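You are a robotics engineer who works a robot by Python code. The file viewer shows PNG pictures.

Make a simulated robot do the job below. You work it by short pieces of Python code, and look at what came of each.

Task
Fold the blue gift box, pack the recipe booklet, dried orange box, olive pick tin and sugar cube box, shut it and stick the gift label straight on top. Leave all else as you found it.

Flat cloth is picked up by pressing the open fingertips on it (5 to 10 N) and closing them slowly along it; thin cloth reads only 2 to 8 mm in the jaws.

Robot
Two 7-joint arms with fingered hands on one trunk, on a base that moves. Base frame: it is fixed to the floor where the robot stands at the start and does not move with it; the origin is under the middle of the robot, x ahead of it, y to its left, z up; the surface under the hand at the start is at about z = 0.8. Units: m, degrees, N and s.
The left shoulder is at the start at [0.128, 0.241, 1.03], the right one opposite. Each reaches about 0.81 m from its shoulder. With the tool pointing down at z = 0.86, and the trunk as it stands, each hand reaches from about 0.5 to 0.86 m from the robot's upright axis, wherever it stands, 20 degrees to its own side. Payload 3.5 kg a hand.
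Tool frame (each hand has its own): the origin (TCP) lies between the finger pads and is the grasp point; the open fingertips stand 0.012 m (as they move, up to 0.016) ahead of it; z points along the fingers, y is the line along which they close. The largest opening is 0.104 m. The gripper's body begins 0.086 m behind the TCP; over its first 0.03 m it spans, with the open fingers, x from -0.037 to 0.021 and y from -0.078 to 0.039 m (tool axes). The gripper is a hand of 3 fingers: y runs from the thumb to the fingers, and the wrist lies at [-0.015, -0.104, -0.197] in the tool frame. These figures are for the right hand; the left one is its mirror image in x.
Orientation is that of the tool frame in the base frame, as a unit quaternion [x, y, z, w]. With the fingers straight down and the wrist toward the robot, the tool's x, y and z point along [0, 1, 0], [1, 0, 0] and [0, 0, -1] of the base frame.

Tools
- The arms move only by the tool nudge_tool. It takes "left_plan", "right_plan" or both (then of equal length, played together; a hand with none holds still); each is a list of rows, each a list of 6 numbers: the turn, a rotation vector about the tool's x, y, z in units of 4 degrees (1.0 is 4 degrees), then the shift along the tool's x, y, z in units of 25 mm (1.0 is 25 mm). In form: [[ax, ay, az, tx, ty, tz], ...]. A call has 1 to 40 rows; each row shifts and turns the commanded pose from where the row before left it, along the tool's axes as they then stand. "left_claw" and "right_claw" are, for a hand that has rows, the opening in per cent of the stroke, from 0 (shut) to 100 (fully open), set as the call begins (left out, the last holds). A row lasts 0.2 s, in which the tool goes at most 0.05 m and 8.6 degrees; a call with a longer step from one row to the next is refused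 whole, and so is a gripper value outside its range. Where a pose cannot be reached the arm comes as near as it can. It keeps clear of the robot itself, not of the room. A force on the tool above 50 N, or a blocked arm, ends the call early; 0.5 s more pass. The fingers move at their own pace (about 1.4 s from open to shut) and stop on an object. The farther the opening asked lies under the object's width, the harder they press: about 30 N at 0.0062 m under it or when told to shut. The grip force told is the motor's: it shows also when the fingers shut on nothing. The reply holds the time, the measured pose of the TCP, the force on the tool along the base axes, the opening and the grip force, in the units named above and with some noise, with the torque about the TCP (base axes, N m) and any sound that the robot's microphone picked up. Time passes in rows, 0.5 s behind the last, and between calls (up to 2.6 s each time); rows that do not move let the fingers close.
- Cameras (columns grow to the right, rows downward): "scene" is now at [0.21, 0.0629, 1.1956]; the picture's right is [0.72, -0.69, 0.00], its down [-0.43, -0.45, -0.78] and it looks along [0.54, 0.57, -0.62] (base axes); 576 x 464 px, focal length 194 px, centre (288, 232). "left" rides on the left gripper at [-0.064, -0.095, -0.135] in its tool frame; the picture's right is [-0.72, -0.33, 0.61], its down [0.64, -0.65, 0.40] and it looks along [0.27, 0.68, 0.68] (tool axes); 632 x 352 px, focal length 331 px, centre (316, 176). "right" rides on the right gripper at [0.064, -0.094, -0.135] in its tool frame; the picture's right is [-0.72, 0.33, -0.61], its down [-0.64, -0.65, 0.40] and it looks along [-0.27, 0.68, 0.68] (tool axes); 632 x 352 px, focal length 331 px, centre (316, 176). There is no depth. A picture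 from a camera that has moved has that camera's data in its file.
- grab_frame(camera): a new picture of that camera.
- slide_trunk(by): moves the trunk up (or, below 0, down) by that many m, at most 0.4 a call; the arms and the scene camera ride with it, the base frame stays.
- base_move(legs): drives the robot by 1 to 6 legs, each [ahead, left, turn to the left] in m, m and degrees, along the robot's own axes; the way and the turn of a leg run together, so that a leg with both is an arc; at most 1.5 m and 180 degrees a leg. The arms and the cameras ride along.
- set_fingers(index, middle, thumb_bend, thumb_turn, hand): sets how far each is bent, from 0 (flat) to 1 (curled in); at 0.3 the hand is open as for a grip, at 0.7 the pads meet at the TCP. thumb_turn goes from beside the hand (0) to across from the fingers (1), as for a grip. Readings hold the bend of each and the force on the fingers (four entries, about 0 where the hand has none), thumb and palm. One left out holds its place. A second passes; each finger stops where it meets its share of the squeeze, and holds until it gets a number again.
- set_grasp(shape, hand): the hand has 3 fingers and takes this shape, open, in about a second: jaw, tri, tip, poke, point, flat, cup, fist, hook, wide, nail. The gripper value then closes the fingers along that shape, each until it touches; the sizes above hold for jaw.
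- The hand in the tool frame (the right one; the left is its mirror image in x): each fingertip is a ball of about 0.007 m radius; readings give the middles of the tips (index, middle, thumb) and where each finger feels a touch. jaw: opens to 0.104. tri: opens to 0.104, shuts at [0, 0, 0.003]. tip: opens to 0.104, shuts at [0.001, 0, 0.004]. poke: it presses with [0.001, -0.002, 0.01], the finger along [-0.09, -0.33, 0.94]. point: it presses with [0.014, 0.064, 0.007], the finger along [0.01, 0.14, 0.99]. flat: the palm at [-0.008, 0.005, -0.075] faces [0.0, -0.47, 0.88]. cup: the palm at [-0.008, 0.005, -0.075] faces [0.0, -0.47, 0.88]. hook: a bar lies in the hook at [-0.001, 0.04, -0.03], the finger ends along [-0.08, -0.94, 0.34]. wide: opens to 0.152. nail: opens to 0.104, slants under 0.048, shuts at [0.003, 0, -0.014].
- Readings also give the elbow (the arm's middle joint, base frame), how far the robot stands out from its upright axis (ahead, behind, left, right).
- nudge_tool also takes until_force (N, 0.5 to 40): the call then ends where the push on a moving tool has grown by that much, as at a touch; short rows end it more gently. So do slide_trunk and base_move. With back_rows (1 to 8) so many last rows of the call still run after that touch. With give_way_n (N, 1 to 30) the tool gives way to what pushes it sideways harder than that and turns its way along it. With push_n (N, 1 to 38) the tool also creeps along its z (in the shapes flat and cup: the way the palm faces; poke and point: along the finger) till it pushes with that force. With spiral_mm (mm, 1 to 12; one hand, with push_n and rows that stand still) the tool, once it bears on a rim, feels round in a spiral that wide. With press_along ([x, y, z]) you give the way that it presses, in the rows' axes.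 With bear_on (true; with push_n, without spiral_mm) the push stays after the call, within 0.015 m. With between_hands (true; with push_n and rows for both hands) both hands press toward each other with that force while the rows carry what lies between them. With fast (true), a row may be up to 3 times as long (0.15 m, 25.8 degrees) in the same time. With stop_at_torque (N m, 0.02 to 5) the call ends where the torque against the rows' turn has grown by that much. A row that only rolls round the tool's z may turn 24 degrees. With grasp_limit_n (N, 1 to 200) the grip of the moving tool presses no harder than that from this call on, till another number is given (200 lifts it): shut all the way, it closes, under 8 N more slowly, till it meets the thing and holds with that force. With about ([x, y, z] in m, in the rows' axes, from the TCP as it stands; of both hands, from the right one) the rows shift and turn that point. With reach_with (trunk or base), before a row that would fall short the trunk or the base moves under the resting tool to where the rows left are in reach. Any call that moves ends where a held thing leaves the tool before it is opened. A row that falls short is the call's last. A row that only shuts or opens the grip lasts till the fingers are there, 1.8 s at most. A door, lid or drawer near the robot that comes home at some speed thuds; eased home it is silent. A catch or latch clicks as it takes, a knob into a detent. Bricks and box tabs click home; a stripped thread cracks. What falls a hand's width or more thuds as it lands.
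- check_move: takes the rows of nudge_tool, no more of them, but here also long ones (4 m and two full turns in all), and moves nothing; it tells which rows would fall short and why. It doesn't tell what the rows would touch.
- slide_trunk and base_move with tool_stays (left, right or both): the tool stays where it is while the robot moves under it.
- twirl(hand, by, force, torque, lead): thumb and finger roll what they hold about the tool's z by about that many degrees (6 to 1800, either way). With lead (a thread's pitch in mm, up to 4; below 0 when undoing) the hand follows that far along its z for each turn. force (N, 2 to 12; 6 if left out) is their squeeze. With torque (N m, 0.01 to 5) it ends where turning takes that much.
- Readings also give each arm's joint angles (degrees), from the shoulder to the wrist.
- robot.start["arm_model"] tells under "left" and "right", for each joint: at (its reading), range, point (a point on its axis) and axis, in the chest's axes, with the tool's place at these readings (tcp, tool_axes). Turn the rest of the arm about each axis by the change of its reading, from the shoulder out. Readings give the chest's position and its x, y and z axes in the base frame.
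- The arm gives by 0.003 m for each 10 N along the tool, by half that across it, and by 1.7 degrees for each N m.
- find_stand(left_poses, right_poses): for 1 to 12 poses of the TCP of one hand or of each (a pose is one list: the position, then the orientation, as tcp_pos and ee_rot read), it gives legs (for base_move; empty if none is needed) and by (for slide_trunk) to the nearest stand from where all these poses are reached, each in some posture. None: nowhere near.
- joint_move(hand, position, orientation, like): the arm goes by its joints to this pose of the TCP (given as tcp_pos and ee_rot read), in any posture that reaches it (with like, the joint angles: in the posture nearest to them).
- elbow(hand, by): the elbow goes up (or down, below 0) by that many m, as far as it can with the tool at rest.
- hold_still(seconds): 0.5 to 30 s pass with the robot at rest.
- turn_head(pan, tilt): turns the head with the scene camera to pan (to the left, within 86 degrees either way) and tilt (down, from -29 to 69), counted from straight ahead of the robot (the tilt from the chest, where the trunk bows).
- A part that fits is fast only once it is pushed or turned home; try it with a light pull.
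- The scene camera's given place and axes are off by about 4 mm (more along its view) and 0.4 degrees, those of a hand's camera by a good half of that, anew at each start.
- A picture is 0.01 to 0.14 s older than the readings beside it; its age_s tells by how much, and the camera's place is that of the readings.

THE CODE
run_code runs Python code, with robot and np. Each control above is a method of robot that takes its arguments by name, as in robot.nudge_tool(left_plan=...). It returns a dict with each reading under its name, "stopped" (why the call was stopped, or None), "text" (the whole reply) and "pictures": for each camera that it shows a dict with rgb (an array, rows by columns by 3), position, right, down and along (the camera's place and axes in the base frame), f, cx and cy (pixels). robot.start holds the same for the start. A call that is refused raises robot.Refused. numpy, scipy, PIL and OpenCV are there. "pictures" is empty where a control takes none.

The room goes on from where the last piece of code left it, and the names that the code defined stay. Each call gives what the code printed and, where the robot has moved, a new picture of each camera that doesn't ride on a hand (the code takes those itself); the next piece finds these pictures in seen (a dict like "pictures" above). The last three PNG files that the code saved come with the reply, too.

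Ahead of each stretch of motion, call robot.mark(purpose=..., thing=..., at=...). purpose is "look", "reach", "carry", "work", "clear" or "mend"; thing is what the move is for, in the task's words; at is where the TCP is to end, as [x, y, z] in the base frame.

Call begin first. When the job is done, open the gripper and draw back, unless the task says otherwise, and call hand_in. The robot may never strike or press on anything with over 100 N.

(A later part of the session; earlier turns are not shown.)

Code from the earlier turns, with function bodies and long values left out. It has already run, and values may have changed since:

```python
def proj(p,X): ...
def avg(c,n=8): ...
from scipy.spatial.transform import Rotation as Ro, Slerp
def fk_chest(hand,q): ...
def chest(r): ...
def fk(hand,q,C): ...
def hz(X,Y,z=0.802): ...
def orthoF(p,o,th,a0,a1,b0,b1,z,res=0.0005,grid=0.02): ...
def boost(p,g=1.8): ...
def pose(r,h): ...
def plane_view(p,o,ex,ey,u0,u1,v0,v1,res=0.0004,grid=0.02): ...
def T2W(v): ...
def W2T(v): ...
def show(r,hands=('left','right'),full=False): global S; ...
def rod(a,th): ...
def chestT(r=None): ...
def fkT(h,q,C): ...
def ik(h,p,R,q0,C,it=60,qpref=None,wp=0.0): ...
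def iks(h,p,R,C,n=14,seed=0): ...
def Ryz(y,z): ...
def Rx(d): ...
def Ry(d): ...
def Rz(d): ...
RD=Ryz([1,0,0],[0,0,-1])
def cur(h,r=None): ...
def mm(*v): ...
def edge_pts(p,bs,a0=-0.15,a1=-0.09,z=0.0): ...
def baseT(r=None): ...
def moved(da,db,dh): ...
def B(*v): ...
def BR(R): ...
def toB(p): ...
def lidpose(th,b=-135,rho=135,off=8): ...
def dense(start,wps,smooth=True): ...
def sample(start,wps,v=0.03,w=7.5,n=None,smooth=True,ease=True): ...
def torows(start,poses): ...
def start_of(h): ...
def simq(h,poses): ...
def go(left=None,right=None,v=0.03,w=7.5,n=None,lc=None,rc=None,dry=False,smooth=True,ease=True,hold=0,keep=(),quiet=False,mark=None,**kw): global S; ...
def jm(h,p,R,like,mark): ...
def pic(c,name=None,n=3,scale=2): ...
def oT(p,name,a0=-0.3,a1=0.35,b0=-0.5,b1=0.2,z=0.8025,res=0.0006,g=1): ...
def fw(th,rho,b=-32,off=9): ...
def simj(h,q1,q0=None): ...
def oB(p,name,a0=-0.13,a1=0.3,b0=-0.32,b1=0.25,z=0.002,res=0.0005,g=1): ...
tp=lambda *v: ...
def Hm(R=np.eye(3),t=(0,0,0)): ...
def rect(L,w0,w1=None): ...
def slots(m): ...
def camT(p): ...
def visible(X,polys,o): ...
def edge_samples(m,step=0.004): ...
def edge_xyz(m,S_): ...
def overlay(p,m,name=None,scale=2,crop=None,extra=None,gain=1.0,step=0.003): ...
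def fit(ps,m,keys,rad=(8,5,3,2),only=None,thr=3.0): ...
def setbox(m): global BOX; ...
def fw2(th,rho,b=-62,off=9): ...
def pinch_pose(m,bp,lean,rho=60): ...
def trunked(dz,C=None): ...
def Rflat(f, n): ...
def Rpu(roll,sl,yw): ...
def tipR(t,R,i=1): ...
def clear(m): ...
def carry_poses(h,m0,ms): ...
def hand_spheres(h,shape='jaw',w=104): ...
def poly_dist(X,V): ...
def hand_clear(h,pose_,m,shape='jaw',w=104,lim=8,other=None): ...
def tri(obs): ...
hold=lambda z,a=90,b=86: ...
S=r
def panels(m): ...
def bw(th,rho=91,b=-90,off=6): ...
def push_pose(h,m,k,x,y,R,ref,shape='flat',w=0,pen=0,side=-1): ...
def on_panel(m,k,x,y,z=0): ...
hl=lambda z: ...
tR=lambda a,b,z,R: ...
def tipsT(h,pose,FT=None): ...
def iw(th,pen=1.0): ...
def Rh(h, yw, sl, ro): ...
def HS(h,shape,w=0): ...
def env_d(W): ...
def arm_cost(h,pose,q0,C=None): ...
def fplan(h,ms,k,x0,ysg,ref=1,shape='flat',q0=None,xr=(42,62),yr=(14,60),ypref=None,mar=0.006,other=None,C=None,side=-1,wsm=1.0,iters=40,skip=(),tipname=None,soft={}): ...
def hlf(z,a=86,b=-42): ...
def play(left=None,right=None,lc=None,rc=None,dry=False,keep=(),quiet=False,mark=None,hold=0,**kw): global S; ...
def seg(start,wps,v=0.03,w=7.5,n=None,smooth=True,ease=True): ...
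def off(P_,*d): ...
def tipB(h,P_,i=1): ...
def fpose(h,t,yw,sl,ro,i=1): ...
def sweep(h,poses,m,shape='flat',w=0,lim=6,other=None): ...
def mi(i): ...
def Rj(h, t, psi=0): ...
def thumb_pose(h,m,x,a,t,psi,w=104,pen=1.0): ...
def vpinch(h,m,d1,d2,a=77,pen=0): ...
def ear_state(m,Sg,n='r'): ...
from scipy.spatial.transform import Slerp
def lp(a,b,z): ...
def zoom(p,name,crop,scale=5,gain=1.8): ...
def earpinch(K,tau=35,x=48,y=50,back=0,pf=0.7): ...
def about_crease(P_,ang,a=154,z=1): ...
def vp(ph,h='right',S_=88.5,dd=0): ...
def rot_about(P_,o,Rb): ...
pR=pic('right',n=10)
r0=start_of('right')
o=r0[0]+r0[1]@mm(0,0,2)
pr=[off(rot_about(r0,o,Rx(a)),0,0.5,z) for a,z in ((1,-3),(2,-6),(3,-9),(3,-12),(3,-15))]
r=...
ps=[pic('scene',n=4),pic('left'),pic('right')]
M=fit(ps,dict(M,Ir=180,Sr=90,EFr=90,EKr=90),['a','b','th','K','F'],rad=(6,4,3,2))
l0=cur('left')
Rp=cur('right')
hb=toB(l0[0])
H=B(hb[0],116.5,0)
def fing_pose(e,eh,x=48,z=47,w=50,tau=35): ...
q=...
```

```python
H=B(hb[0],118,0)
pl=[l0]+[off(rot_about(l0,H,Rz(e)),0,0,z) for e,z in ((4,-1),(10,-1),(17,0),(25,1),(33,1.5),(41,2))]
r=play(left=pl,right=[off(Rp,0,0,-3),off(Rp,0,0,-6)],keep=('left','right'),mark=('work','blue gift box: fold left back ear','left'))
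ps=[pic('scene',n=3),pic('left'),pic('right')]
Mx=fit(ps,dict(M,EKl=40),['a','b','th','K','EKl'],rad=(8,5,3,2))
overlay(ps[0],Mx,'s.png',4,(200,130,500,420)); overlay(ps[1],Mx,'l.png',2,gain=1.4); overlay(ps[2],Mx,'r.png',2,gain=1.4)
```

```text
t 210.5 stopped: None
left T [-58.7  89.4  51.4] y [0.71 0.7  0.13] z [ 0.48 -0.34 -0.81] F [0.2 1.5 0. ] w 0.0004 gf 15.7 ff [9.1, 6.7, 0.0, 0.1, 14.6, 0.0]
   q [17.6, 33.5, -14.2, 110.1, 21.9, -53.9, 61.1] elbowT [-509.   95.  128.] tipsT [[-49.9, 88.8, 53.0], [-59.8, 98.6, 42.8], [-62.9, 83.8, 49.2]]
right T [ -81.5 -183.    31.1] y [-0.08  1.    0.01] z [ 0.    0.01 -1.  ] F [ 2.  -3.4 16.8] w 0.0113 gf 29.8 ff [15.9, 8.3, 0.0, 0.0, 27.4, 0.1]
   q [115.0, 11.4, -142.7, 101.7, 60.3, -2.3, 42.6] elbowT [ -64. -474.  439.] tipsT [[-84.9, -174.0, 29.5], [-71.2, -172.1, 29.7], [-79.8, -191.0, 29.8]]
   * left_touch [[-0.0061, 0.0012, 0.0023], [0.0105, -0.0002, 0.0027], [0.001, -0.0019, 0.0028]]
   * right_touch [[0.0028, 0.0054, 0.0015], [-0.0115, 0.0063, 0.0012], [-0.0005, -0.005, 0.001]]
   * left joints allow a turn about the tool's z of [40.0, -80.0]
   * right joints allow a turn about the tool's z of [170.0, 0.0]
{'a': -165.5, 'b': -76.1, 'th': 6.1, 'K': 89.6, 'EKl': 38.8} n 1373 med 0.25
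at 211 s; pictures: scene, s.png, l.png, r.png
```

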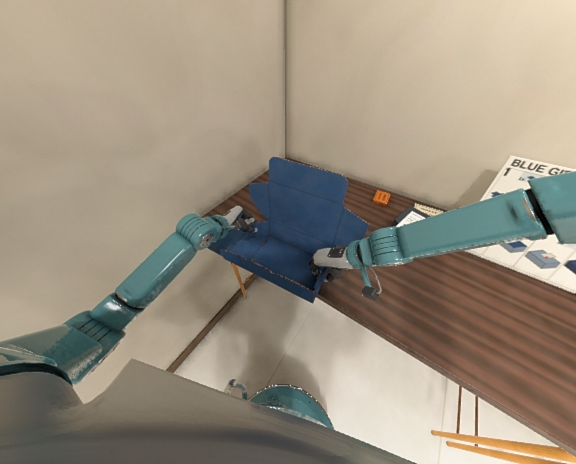

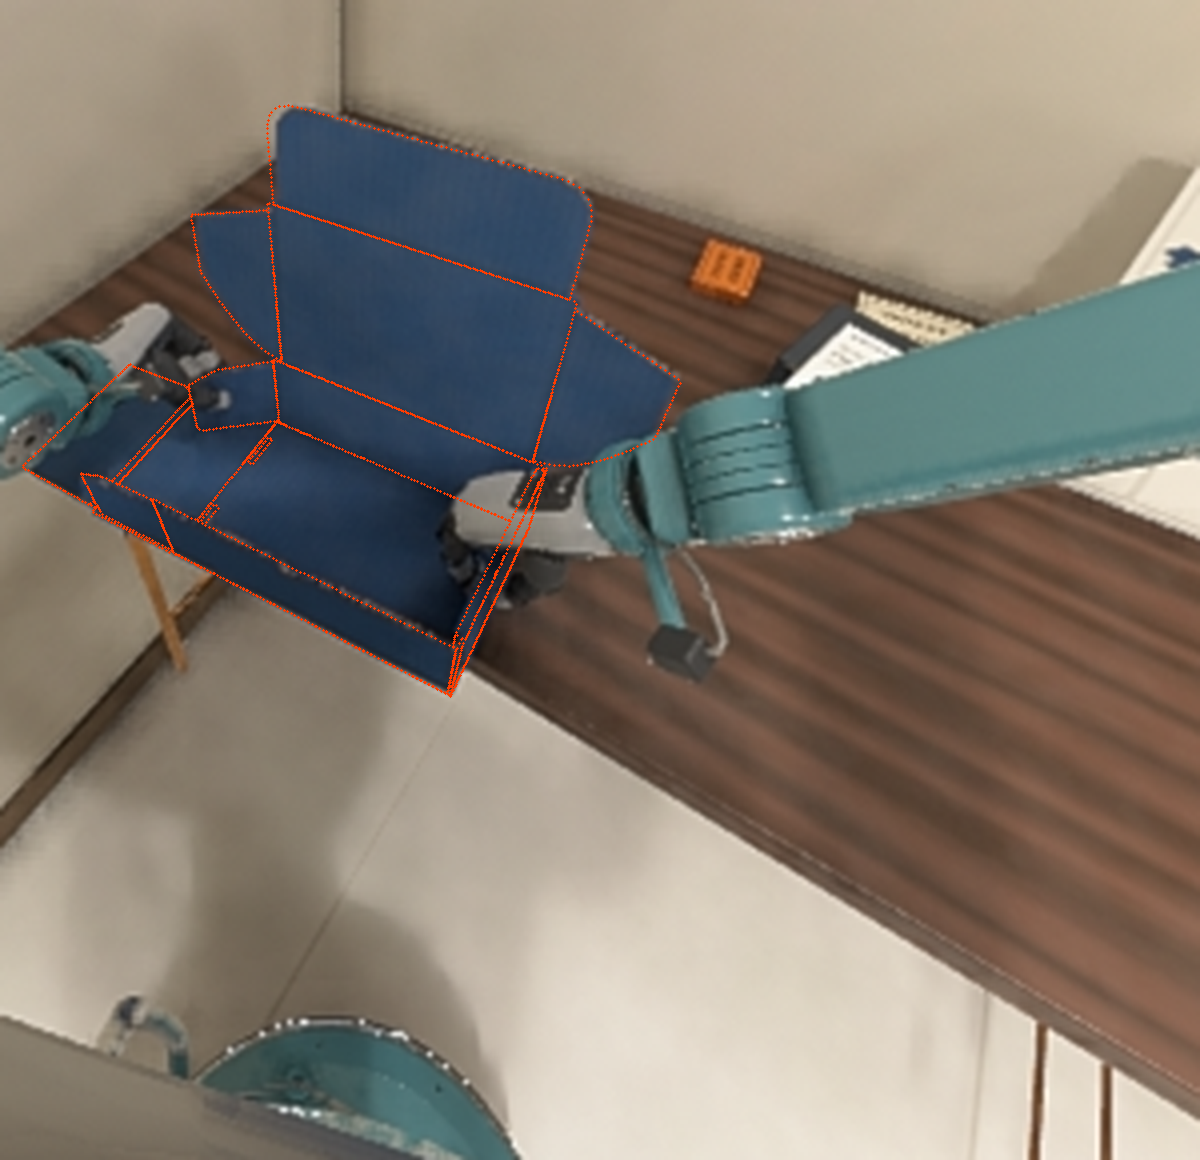

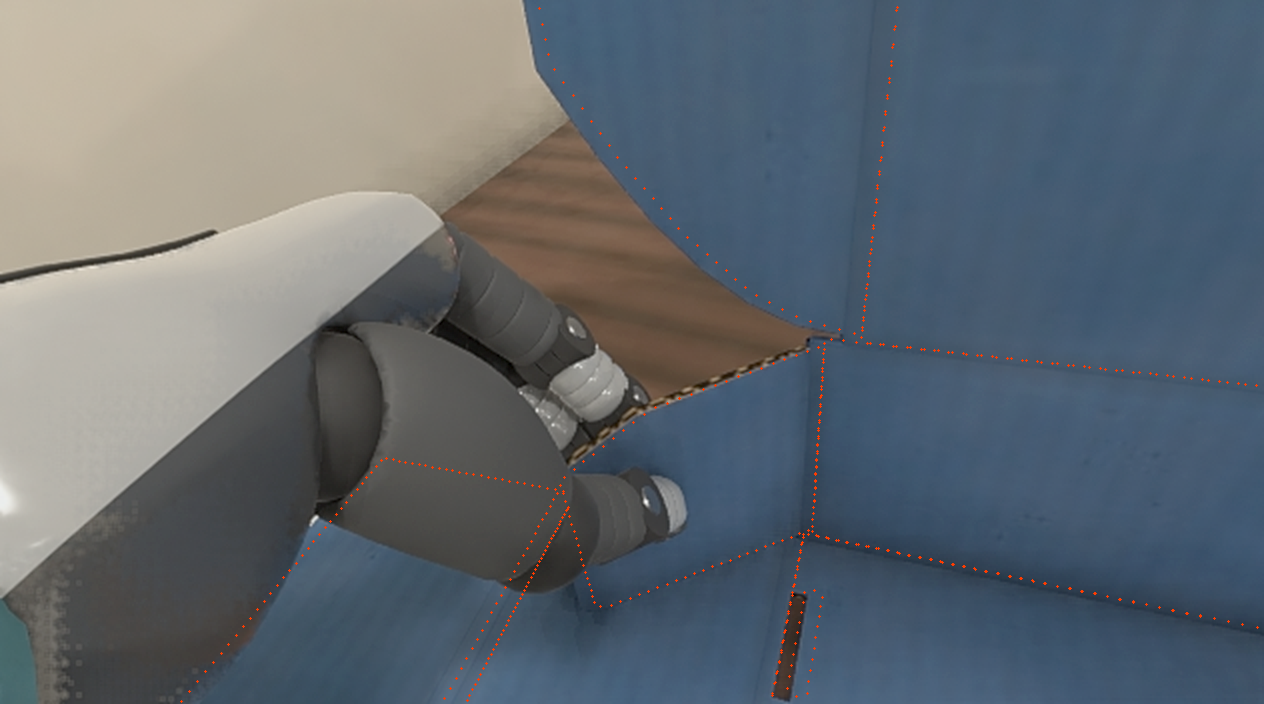

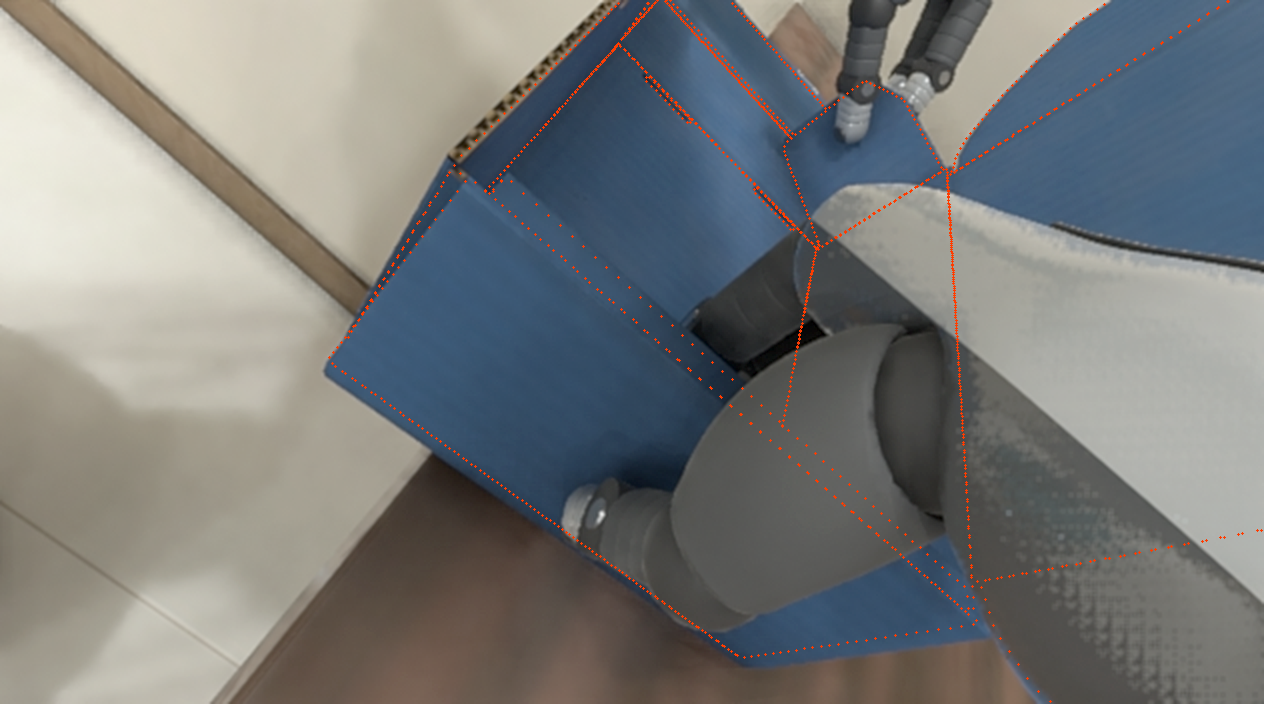

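```python
M=dict(Mx,b=Mx['b']+1.5); setbox(M)
wp=[fing_pose(e,eh,z=z) for e,eh,z in ((50,47,47),(72,56,48),(95,64,49),(118,70,49),(138,75,49),(152,78,49))]
pl=seg(start_of('left'),wp,v=0.012,w=5)
sweep('left',pl[-3:],dict(M,EKl=150),'jaw',50,lim=12,other=('right',Rp,'jaw',10))
r=play(left=pl,lc=48,until_force=5,hold=2,keep=('left',),mark=('work','blue gift box: fold left back ear','left'))
show(r,('right',))
ps=[pic('scene',n=3),pic('left'),pic('right')]
Mx=fit(ps,dict(M,EKl=145),['a','b','th','K','EKl'],rad=(8,5,3,2))
overlay(ps[0],Mx,'s.png',4,(200,130,500,420)); overlay(ps[1],Mx,'l.png',2,gain=1.4); overlay(ps[2],Mx,'r.png',2,gain=1.4)
```

```text
left 0 [102.  62.  55.] {'indextip-EKl': 12}
left 1 [109.  53.  55.] {'index-EKl': 11, 'indextip-EKl': 3}
left 2 [112.  50.  55.] {'index-EKl': 7, 'indextip-EKl': -2, 'middletip-EKl': 11}
t 216.4 stopped: None
left T [-60.  -12.6  55.3] y [ 0.1  1.  -0. ] z [ 0.57 -0.06 -0.82] F [0.  0.5 0.1] w 0.0496 gf 0.1 ff [0.9, 0.0, 0.0, 0.1, 0.0, 0.0]
   q [22.0, 6.9, -32.4, 114.4, -28.8, -94.4, 101.0] elbowT [-434.  -27.   88.] tipsT [[-49.5, 17.5, 55.0], [-64.0, 19.8, 44.6], [-61.3, -45.9, 53.3]]
   * left_mean force [-0.95, 0.51, -0.1]
   * left_touch [[-0.0096, 0.0333, 0.0129], None, None]
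   * right_mean force [-0.36, -1.93, 15.74]
   * right_touch [[0.0009, 0.0046, 0.0022], [-0.0102, 0.0057, 0.0019], [-0.0013, -0.0043, 0.0014]]
   * left joints allow a turn about the tool's z of [360.0, -40.0]
t 216.4 stopped: None
right T [ -82.9 -183.3   30.9] y [-0.08  1.    0.02] z [-0.    0.02 -1.  ] F [-1.1 -1.7 15.7] w 0.0115 gf 29.9 ff [18.4, 10.2, 0.1, 0.0, 28.7, 0.0]
   q [115.0, 11.3, -142.8, 101.7, 60.3, -2.2, 42.6] elbowT [ -64. -474.  439.] tipsT [[-85.5, -175.1, 29.8], [-72.7, -172.3, 29.5], [-81.5, -191.6, 30.3]]
   * left_mean force [-0.95, 0.51, -0.1]
   * left_touch [[-0.0096, 0.0333, 0.0129], None, None]
   * right_mean force [-0.36, -1.93, 15.74]
   * right_touch [[0.0009, 0.0046, 0.0022], [-0.0102, 0.0057, 0.0019], [-0.0013, -0.0043, 0.0014]]
   * left joints allow a turn about the tool's z of [360.0, -40.0]
{'a': -166.5, 'b': -76.7, 'th': 6.5, 'K': 89.3, 'EKl': 149.1} n 1371 med 0.27
at 217 s; pictures: scene, s.png, l.png, r.png
```

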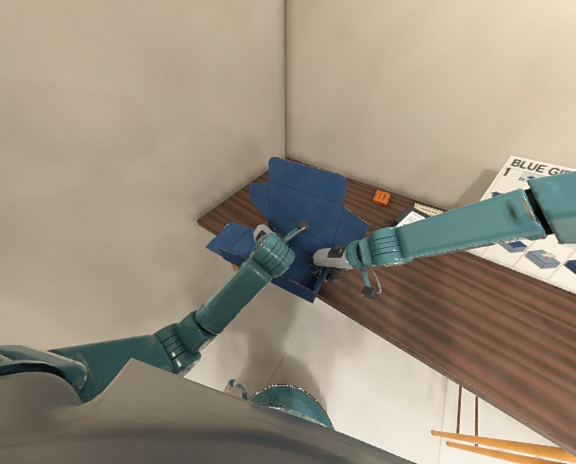

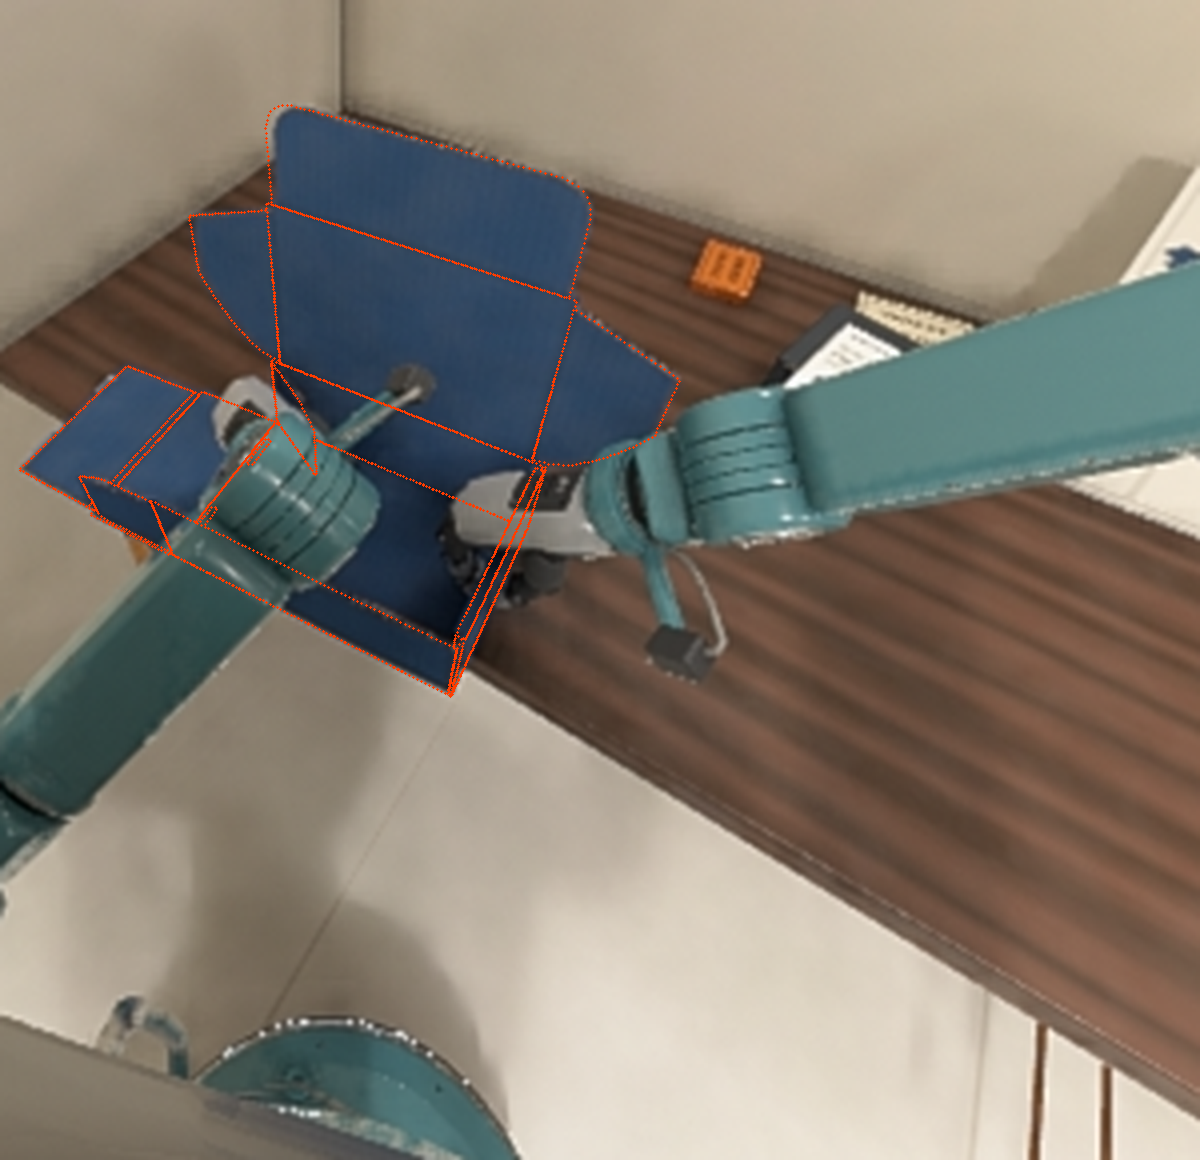

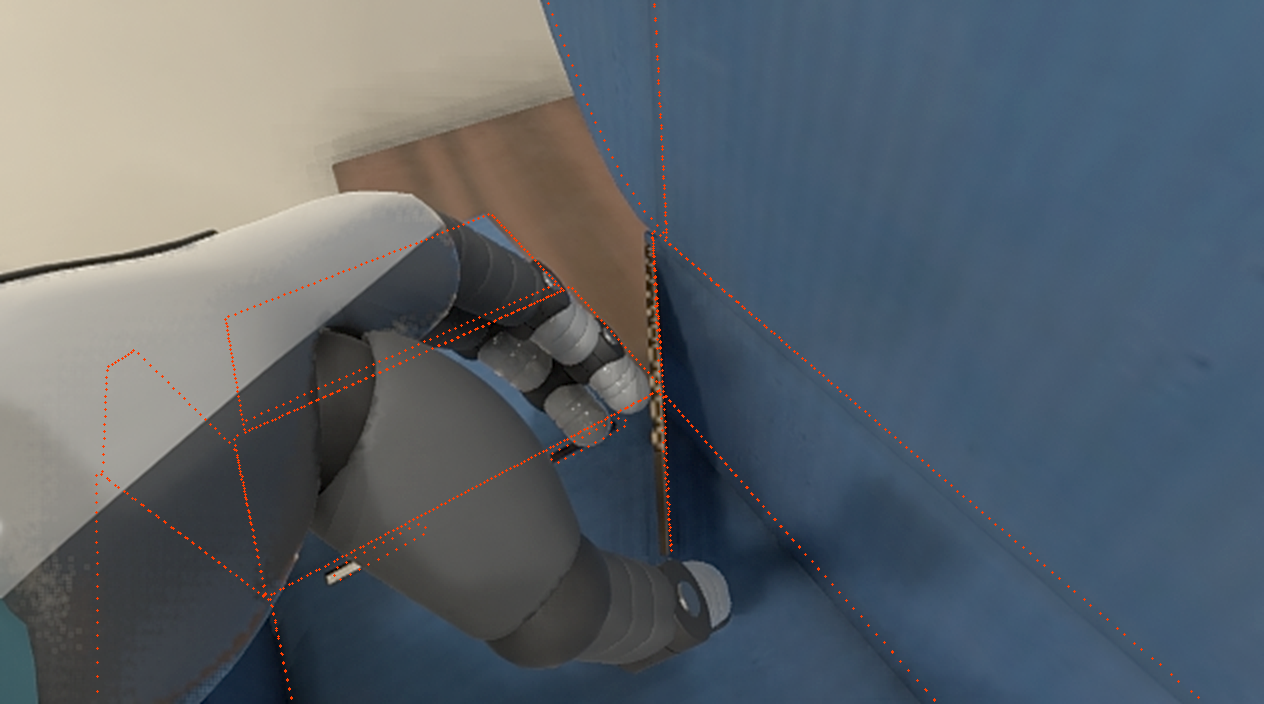

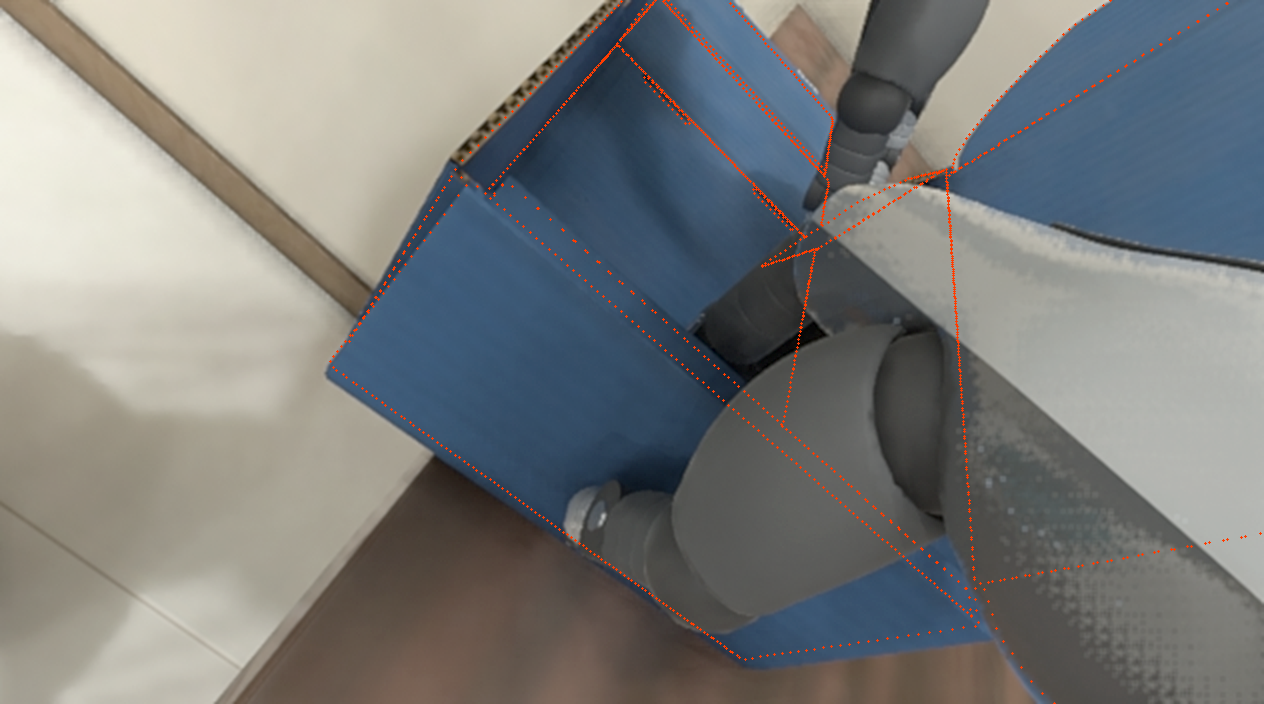

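```python
M.update(a=Mx['a'],th=Mx['th']); setbox(M)
l0=start_of('left')
pl=[off(l0,5,-2,0),off(l0,10,-3.5,0),off(l0,14.5,-4.5,0)]
print(hand_clear('left',pl[-1],dict(M,EKl=168),'jaw',50,14,('right',Rp,'jaw',10)))
r=play(left=pl,until_force=4,hold=1,keep=('left',),mark=('work','blue gift box: fold left back ear','left'))
ps=[pic('scene',n=3),pic('left'),pic('right')]
Mx=fit(ps,dict(M,EKl=165),['a','b','th','K','EKl'],rad=(8,5,3,2))
overlay(ps[1],Mx,'l.png',2,gain=1.4)
```

```text
{'index-K': 9, 'indextip-K': 5, 'index-L': 14, 'index-EKl': 2, 'indextip-EKl': -5, 'middletip-EKl': 9}
t 217.9 stopped: None
left T [-44.9 -15.1  55.2] y [0.1 1.  0. ] z [ 0.57 -0.05 -0.82] F [ 0.2 -1.2  0. ] w 0.05 gf 0.0 ff [0.9, 0.0, 0.1, 0.0, 0.0, 0.0]
   q [25.8, 7.9, -35.0, 110.8, -26.6, -95.0, 104.2] elbowT [-418.  -20.   96.] tipsT [[-35.5, 15.5, 55.3], [-48.9, 17.2, 44.7], [-46.0, -48.5, 53.1]]
   * left_touch [[-0.0096, 0.0344, 0.0122], None, None]
   * right_touch [[0.0006, 0.0045, 0.0017], [-0.0098, 0.0074, 0.0022], [-0.0005, -0.0042, 0.0011]]
   * left joints allow a turn about the tool's z of [360.0, -50.0]
{'a': -166.0, 'b': -75.1, 'th': 6.2, 'K': 89.6, 'EKl': 169.1} n 1370 med 0.26
at 218 s; pictures: scene, l.png
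```

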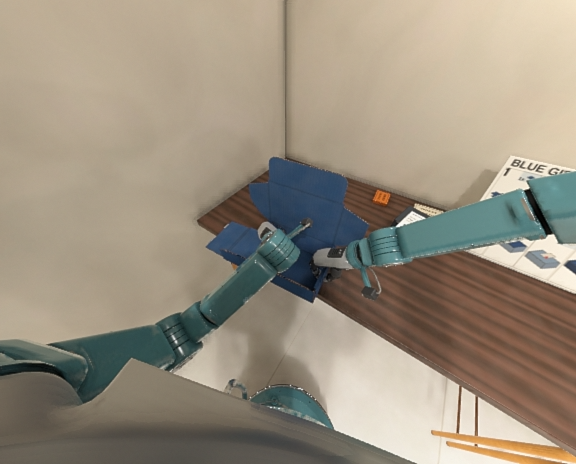

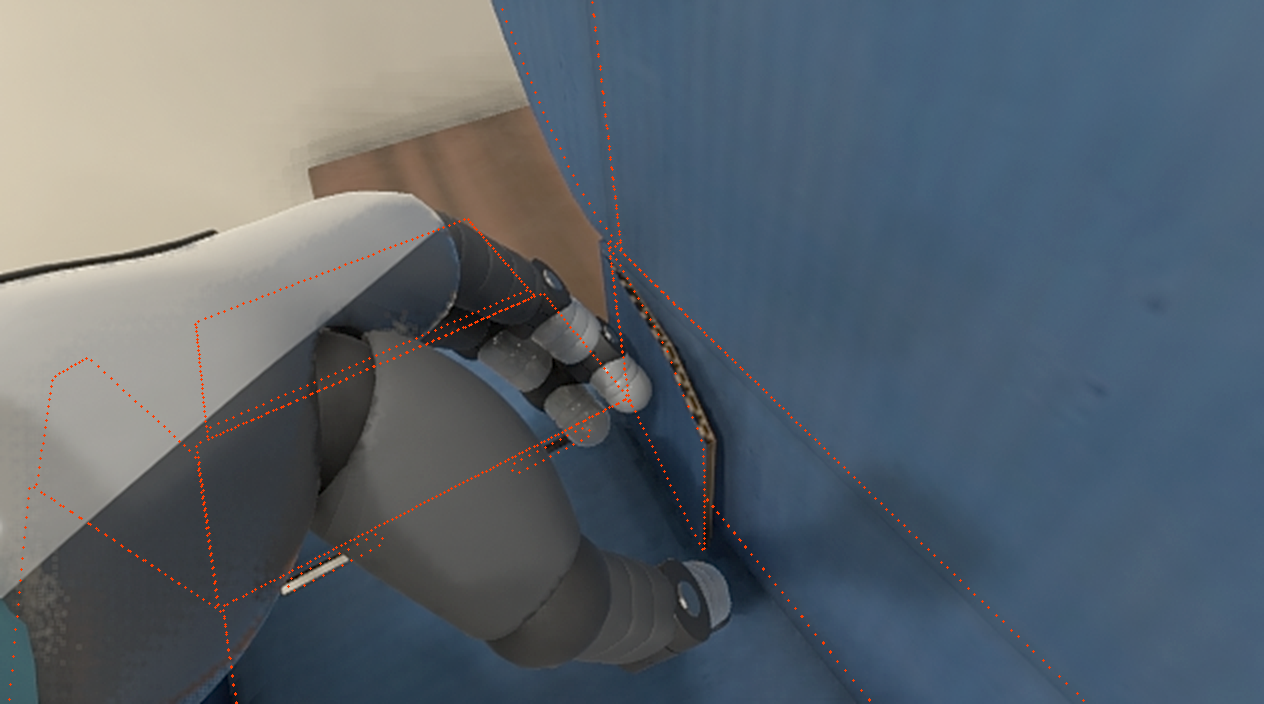

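```python
M.update(a=-166,b=-75,th=6.2,EKl=95); setbox(M)
l0=start_of('left')
def fpinch(back=0,tau=30,x=48,y=50):
    c=on_panel(M,'EFl',x,y,0); R=BR(Rx(-tau)@RD); return c-R[:,2]*back/1000,R
print(toB(fpinch()[0]))
Rm=Slerp([0,1],Ro.from_matrix([l0[1],fpinch()[1]]))([0.1,0.55,0.9]).as_matrix()
pl=seg(l0,[off(l0,-10,1,14),(B(104,60,104),Rm[0]),(B(60,135,112),Rm[1]),(B(8,188,102),Rm[2]),fpinch(30),fpinch(0)],v=0.03,w=8)
sweep('left',pl[3:],M,'jaw',45,lim=8,other=('right',Rp,'jaw',10))
play(left=pl,dry=True)
```

```text
[ -2.78  164.5    50.923]
left model: err 0.0000 q [  6.  56.  -4. 110.  80. -55.   9.] elbow [-581.  162.  206.] wrist [-302.  188.  216.]
CHECK 13 rows: every row is in reach
left fingertips at the last pose, as now bent (base frame): [[0.146, 0.589, 0.851], [0.143, 0.604, 0.843], [0.081, 0.584, 0.849]]
at 218 s; pictures: scene
```

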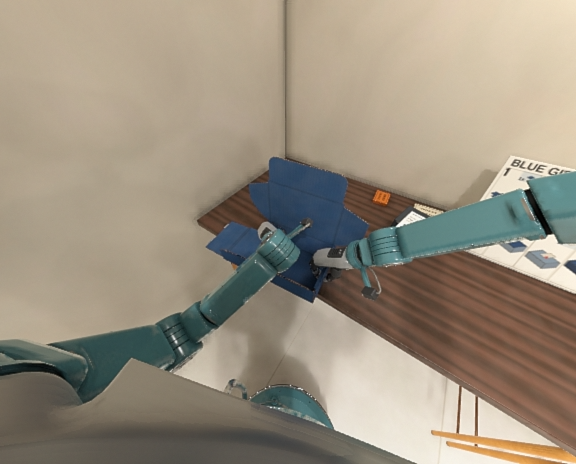

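```python
pl=seg(l0,[off(l0,-10,1,14),(B(104,60,104),Rm[0]),(B(60,135,112),Rm[1]),(B(8,188,102),Rm[2]),fpinch(30),fpinch(0)],v=0.025,w=7)
r=play(left=pl,lc=38,mark=('reach','blue gift box: left front ear','left'))
ps=[pic('scene',n=3),pic('left'),pic('right')]
Mx=fit(ps,dict(M,EKl=98),['a','b','th','K','F','EKl'],rad=(10,6,3,2))
overlay(ps[0],Mx,'s.png',4,(200,130,500,420)); overlay(ps[1],Mx,'l.png',2,gain=1.4); overlay(ps[2],Mx,'r.png',2,gain=1.4)
```

```text
t 221.5 stopped: None
left T [-187.3   89.2   51.8] y [ 0.99  0.11 -0.  ] z [ 0.05 -0.5  -0.86] F [-0.6  0.  -0.2] w 0.0383 gf 0.0 ff [0.0, 0.1, 0.1, 0.0, 0.0, 0.1]
   q [6.1, 55.1, -3.4, 110.3, 79.6, -56.5, 9.2] elbowT [-578.  160.  198.] tipsT [[-161.3, 84.9, 51.1], [-160.5, 100.1, 43.5], [-215.4, 84.9, 49.1]]
   * right_touch [[0.0016, 0.0048, 0.0024], [-0.0098, 0.0061, 0.0023], [-0.0015, -0.0042, 0.0017]]
   * left joints allow a turn about the tool's z of [170.0, -160.0]
{'a': -166.2, 'b': -75.0, 'th': 6.3, 'K': 89.3, 'F': 87.2, 'EKl': 88.7} n 1756 med 0.29
at 222 s; pictures: scene, s.png, l.png, r.png
```

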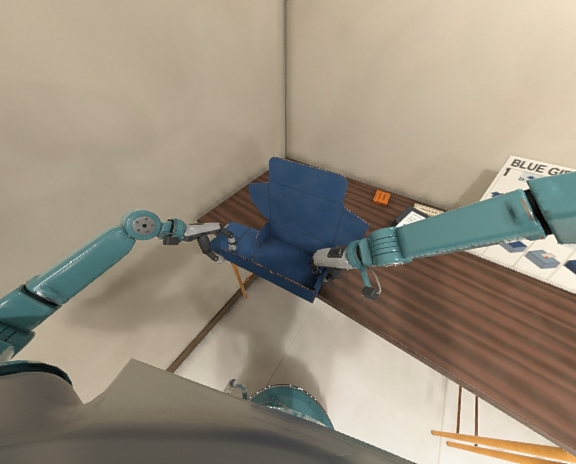

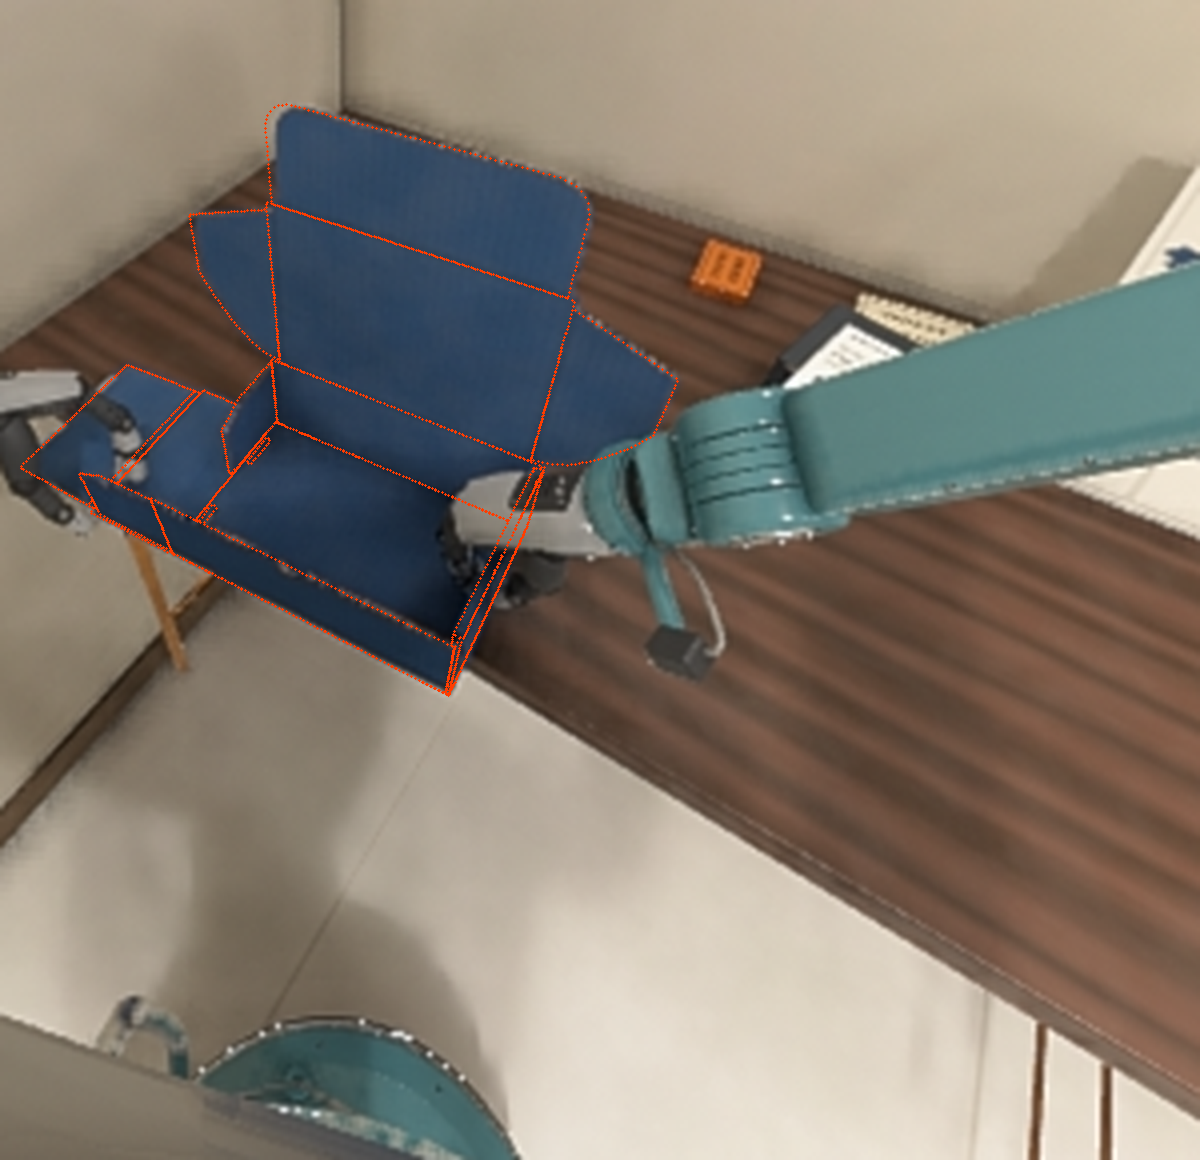

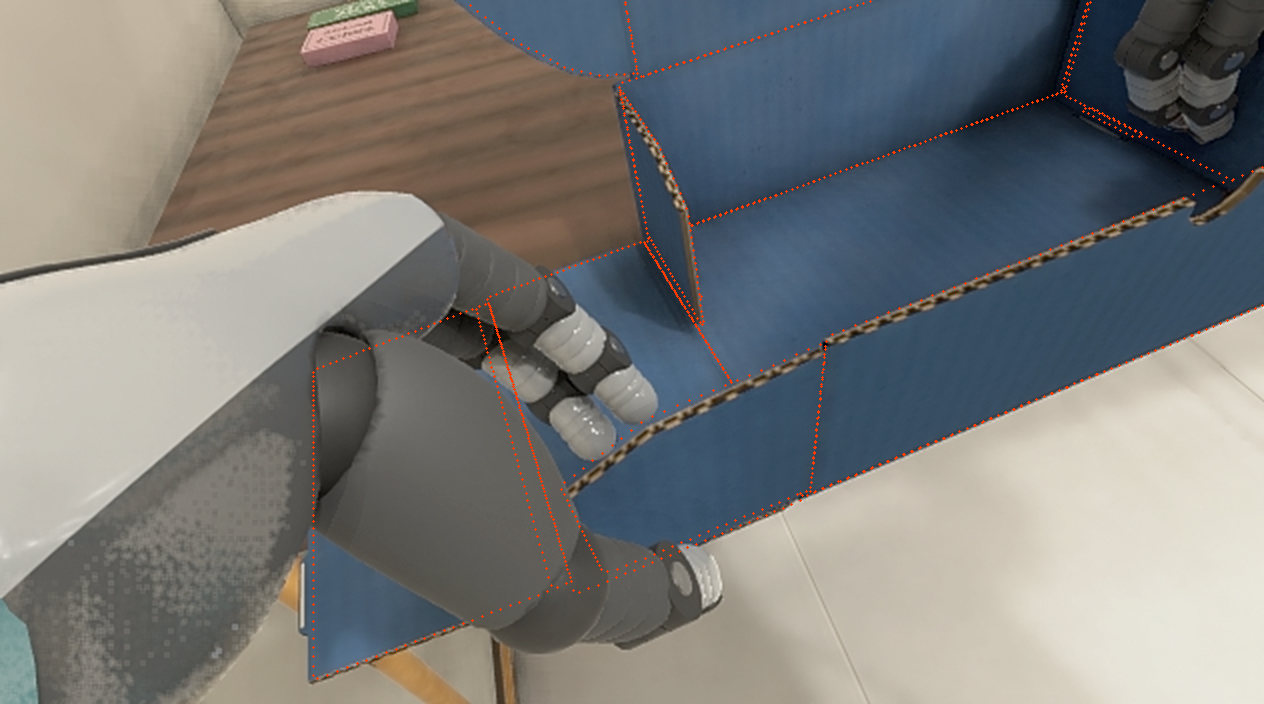

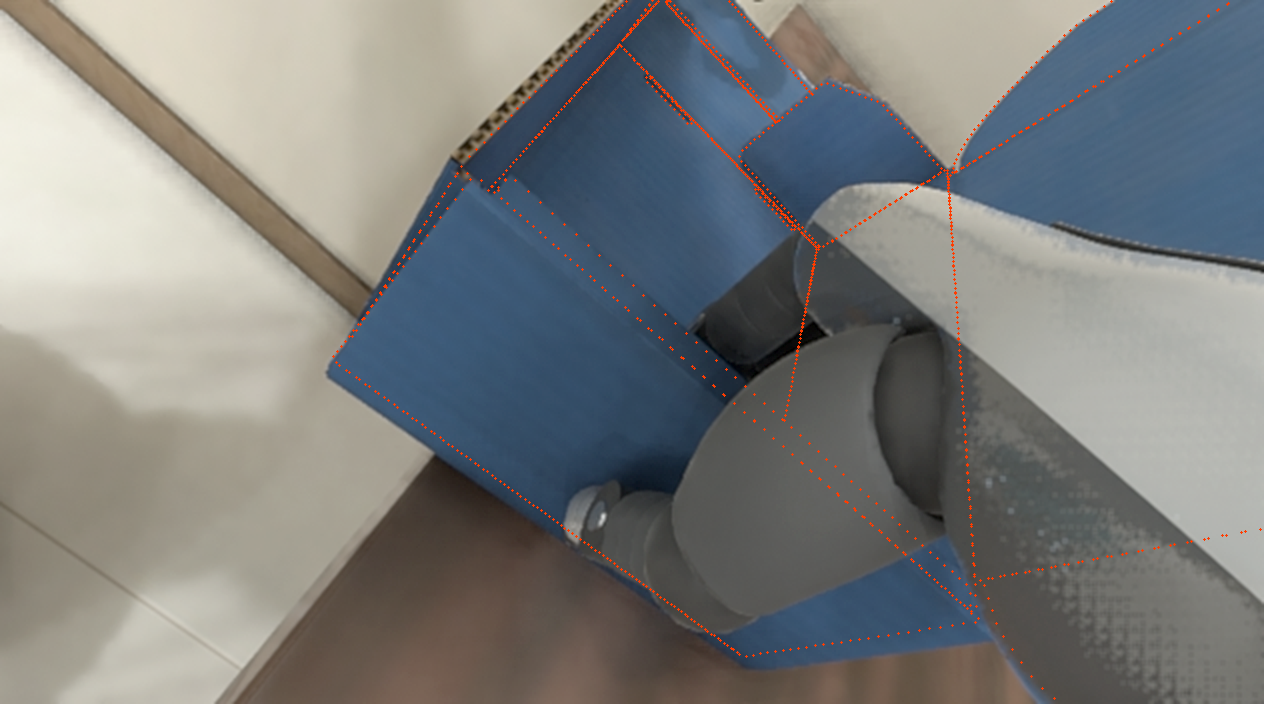

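```python
M=dict(Mx); setbox(M)
l0=cur('left'); hb=toB(l0[0]); H=B(hb[0],117.5,0)
def thumb_ear(e,eh,tau,x=48,z=50,w=50):
    m_=dict(M,EFl=e); R=BR(Rz(-eh)@Rx(-tau)@RD); N,X,r_=HS('left','jaw',w); ref=mm(0,-(w/2+7),2.5); fm=np.char.startswith(N,'thumb'); V=panels(m_)[0]['EFl']
    for d in np.arange(40,0,-0.5):
        t=on_panel(m_,'EFl',x,z,-d)
        if (poly_dist(t+(X[fm]-ref)@R.T,V)-r_[fm]-0.001).min()<=0: break
    return t-R@ref,R
KE=[(50,44,26),(72,54,21),(95,64,16),(118,72,13),(140,78,12),(158,82,12),(170,84,12)]
q=np.array(S['left_joint angles'])
for e,eh,tau in KE:
    P_=thumb_ear(e,eh,tau); q,er,pts=ik('left',*P_,q,chestT(),40); print(e,np.round(toB(P_[0])),np.round(q),round(er,4),np.round(pts[3]*1000),np.round(pts[5]*1000),hand_clear('left',P_,dict(M,EFl=e),'jaw',50,10,('right',Rp,'jaw',10)))
r=play(left=[l0],lc=0,grasp_limit_n=16,keep=('left',),mark=('work','blue gift box: fold left front ear','left'))
pl=[off(rot_about(l0,H,Rz(-e)),0,0,z) for e,z in ((4,0),(10,0),(17,0.3),(25,0.6),(33,1),(40,1.3))]
r=play(left=pl,keep=('left',))
ps=[pic('scene',n=3),pic('left'),pic('right')]
Mx=fit(ps,dict(M,EFl=39),['a','b','th','F','EFl'],rad=(8,5,3,2))
overlay(ps[0],Mx,'s.png',4,(200,130,500,420)); overlay(ps[1],Mx,'l.png',2,gain=1.4)
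```

```text
50 [ 53. 132.  55.] [ 46.  41. -29.  78.  92. -86. -34.] 0.0 [-423.  151.  203.] [-149.  205.  227.] {'index-EKl': 8, 'indextip-EKl': 8, 'middle-EKl': -5, 'middletip-EKl': -6, 'thumb-EFl': 1, 'thumbtip-EFl': 0}
72 [ 60. 114.  55.] [ 50.  38. -33.  78.  89. -88. -40.] 0.0 [-402.  144.  206.] [-126.  179.  235.] {'thumb-EFl': 3, 'thumbtip-EFl': 0}
95 [61. 92. 56.] [ 52.  36. -36.  80.  88. -90. -46.] 0.0 [-391.  137.  205.] [-113.  148.  242.] {'thumb-EFl': 3, 'thumbtip-EFl': 0}
118 [54. 71. 56.] [ 52.  34. -38.  83.  87. -91. -50.] 0.0 [-386.  132.  203.] [-109.  121.  246.] {'thumb-EFl': 4, 'thumbtip-EFl': 0}
140 [42. 54. 55.] [ 52.  34. -40.  86.  88. -92. -52.] 0.0 [-385.  129.  200.] [-110.  100.  246.] {'thumb-EFl': 4, 'thumbtip-EFl': 0}
158 [28. 43. 55.] [ 51.  34. -41.  89.  88. -93. -52.] 0.0 [-387.  129.  198.] [-115.   86.  246.] {'thumb-EFl': 4, 'thumbtip-EFl': 0}
170 [18. 39. 54.] [ 50.  35. -41.  92.  89. -94. -53.] 0.0 [-391.  130.  196.] [-121.   80.  245.] {'indextip-F': 9, 'thumbtip-F': 8, 'thumb-EFl': 4, 'thumbtip-EFl': -1}
t 223.8 stopped: None
left T [-187.5   89.3   51.6] y [ 0.99  0.11 -0.  ] z [ 0.05 -0.5  -0.87] F [-0.5 -0.6 -0.7] w 0.0001 gf 15.6 ff [8.6, 5.5, 0.0, 0.0, 14.3, 0.1]
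   q [6.0, 55.1, -3.4, 110.3, 79.6, -56.5, 9.2] elbowT [-583.  159.  202.] tipsT [[-180.2, 82.3, 52.9], [-181.9, 98.7, 42.3], [-193.6, 87.4, 48.6]]
   * left_mean force [-0.05, -0.12, 0.17]
   * left_touch [[-0.0072, 0.0022, 0.0049], [0.0127, 0.0014, 0.0035], [0.0004, -0.0012, 0.0021]]
   * right_mean force [-0.37, -1.72, 15.3]
   * right_touch [[0.0013, 0.0052, 0.0018], [-0.0103, 0.0059, 0.0027], [-0.0006, -0.004, 0.0011]]
   * left joints allow a turn about the tool's z of [170.0, -160.0]
t 225.5 stopped: None
left T [-155.3   82.8   52.8] y [ 0.83 -0.56 -0.  ] z [-0.28 -0.41 -0.87] F [-0.8  1.9 -0.4] w 0.0001 gf 16.4 ff [9.1, 5.2, 0.0, 0.0, 15.3, 0.0]
   q [41.1, 43.2, -23.1, 78.4, 93.4, -87.6, -32.9] elbowT [-447.  155.  200.] tipsT [[-154.2, 72.7, 54.1], [-145.8, 86.4, 44.9], [-161.1, 85.3, 49.8]]
   * left_touch [[-0.0069, 0.0018, 0.0044], [0.0118, 0.001, 0.004], [0.0001, -0.0027, 0.0027]]
   * right_touch [[0.0085, 0.0052, 0.0017], [-0.0104, 0.0052, 0.0023], [0.0001, -0.0041, 0.0011]]
   * left joints allow a turn about the tool's z of [50.0, -190.0]
{'a': -161.8, 'b': -76.6, 'th': 7.0, 'F': 83.6, 'EFl': 36.0} n 1578 med 0.34
at 226 s; pictures: scene, s.png, l.png
```

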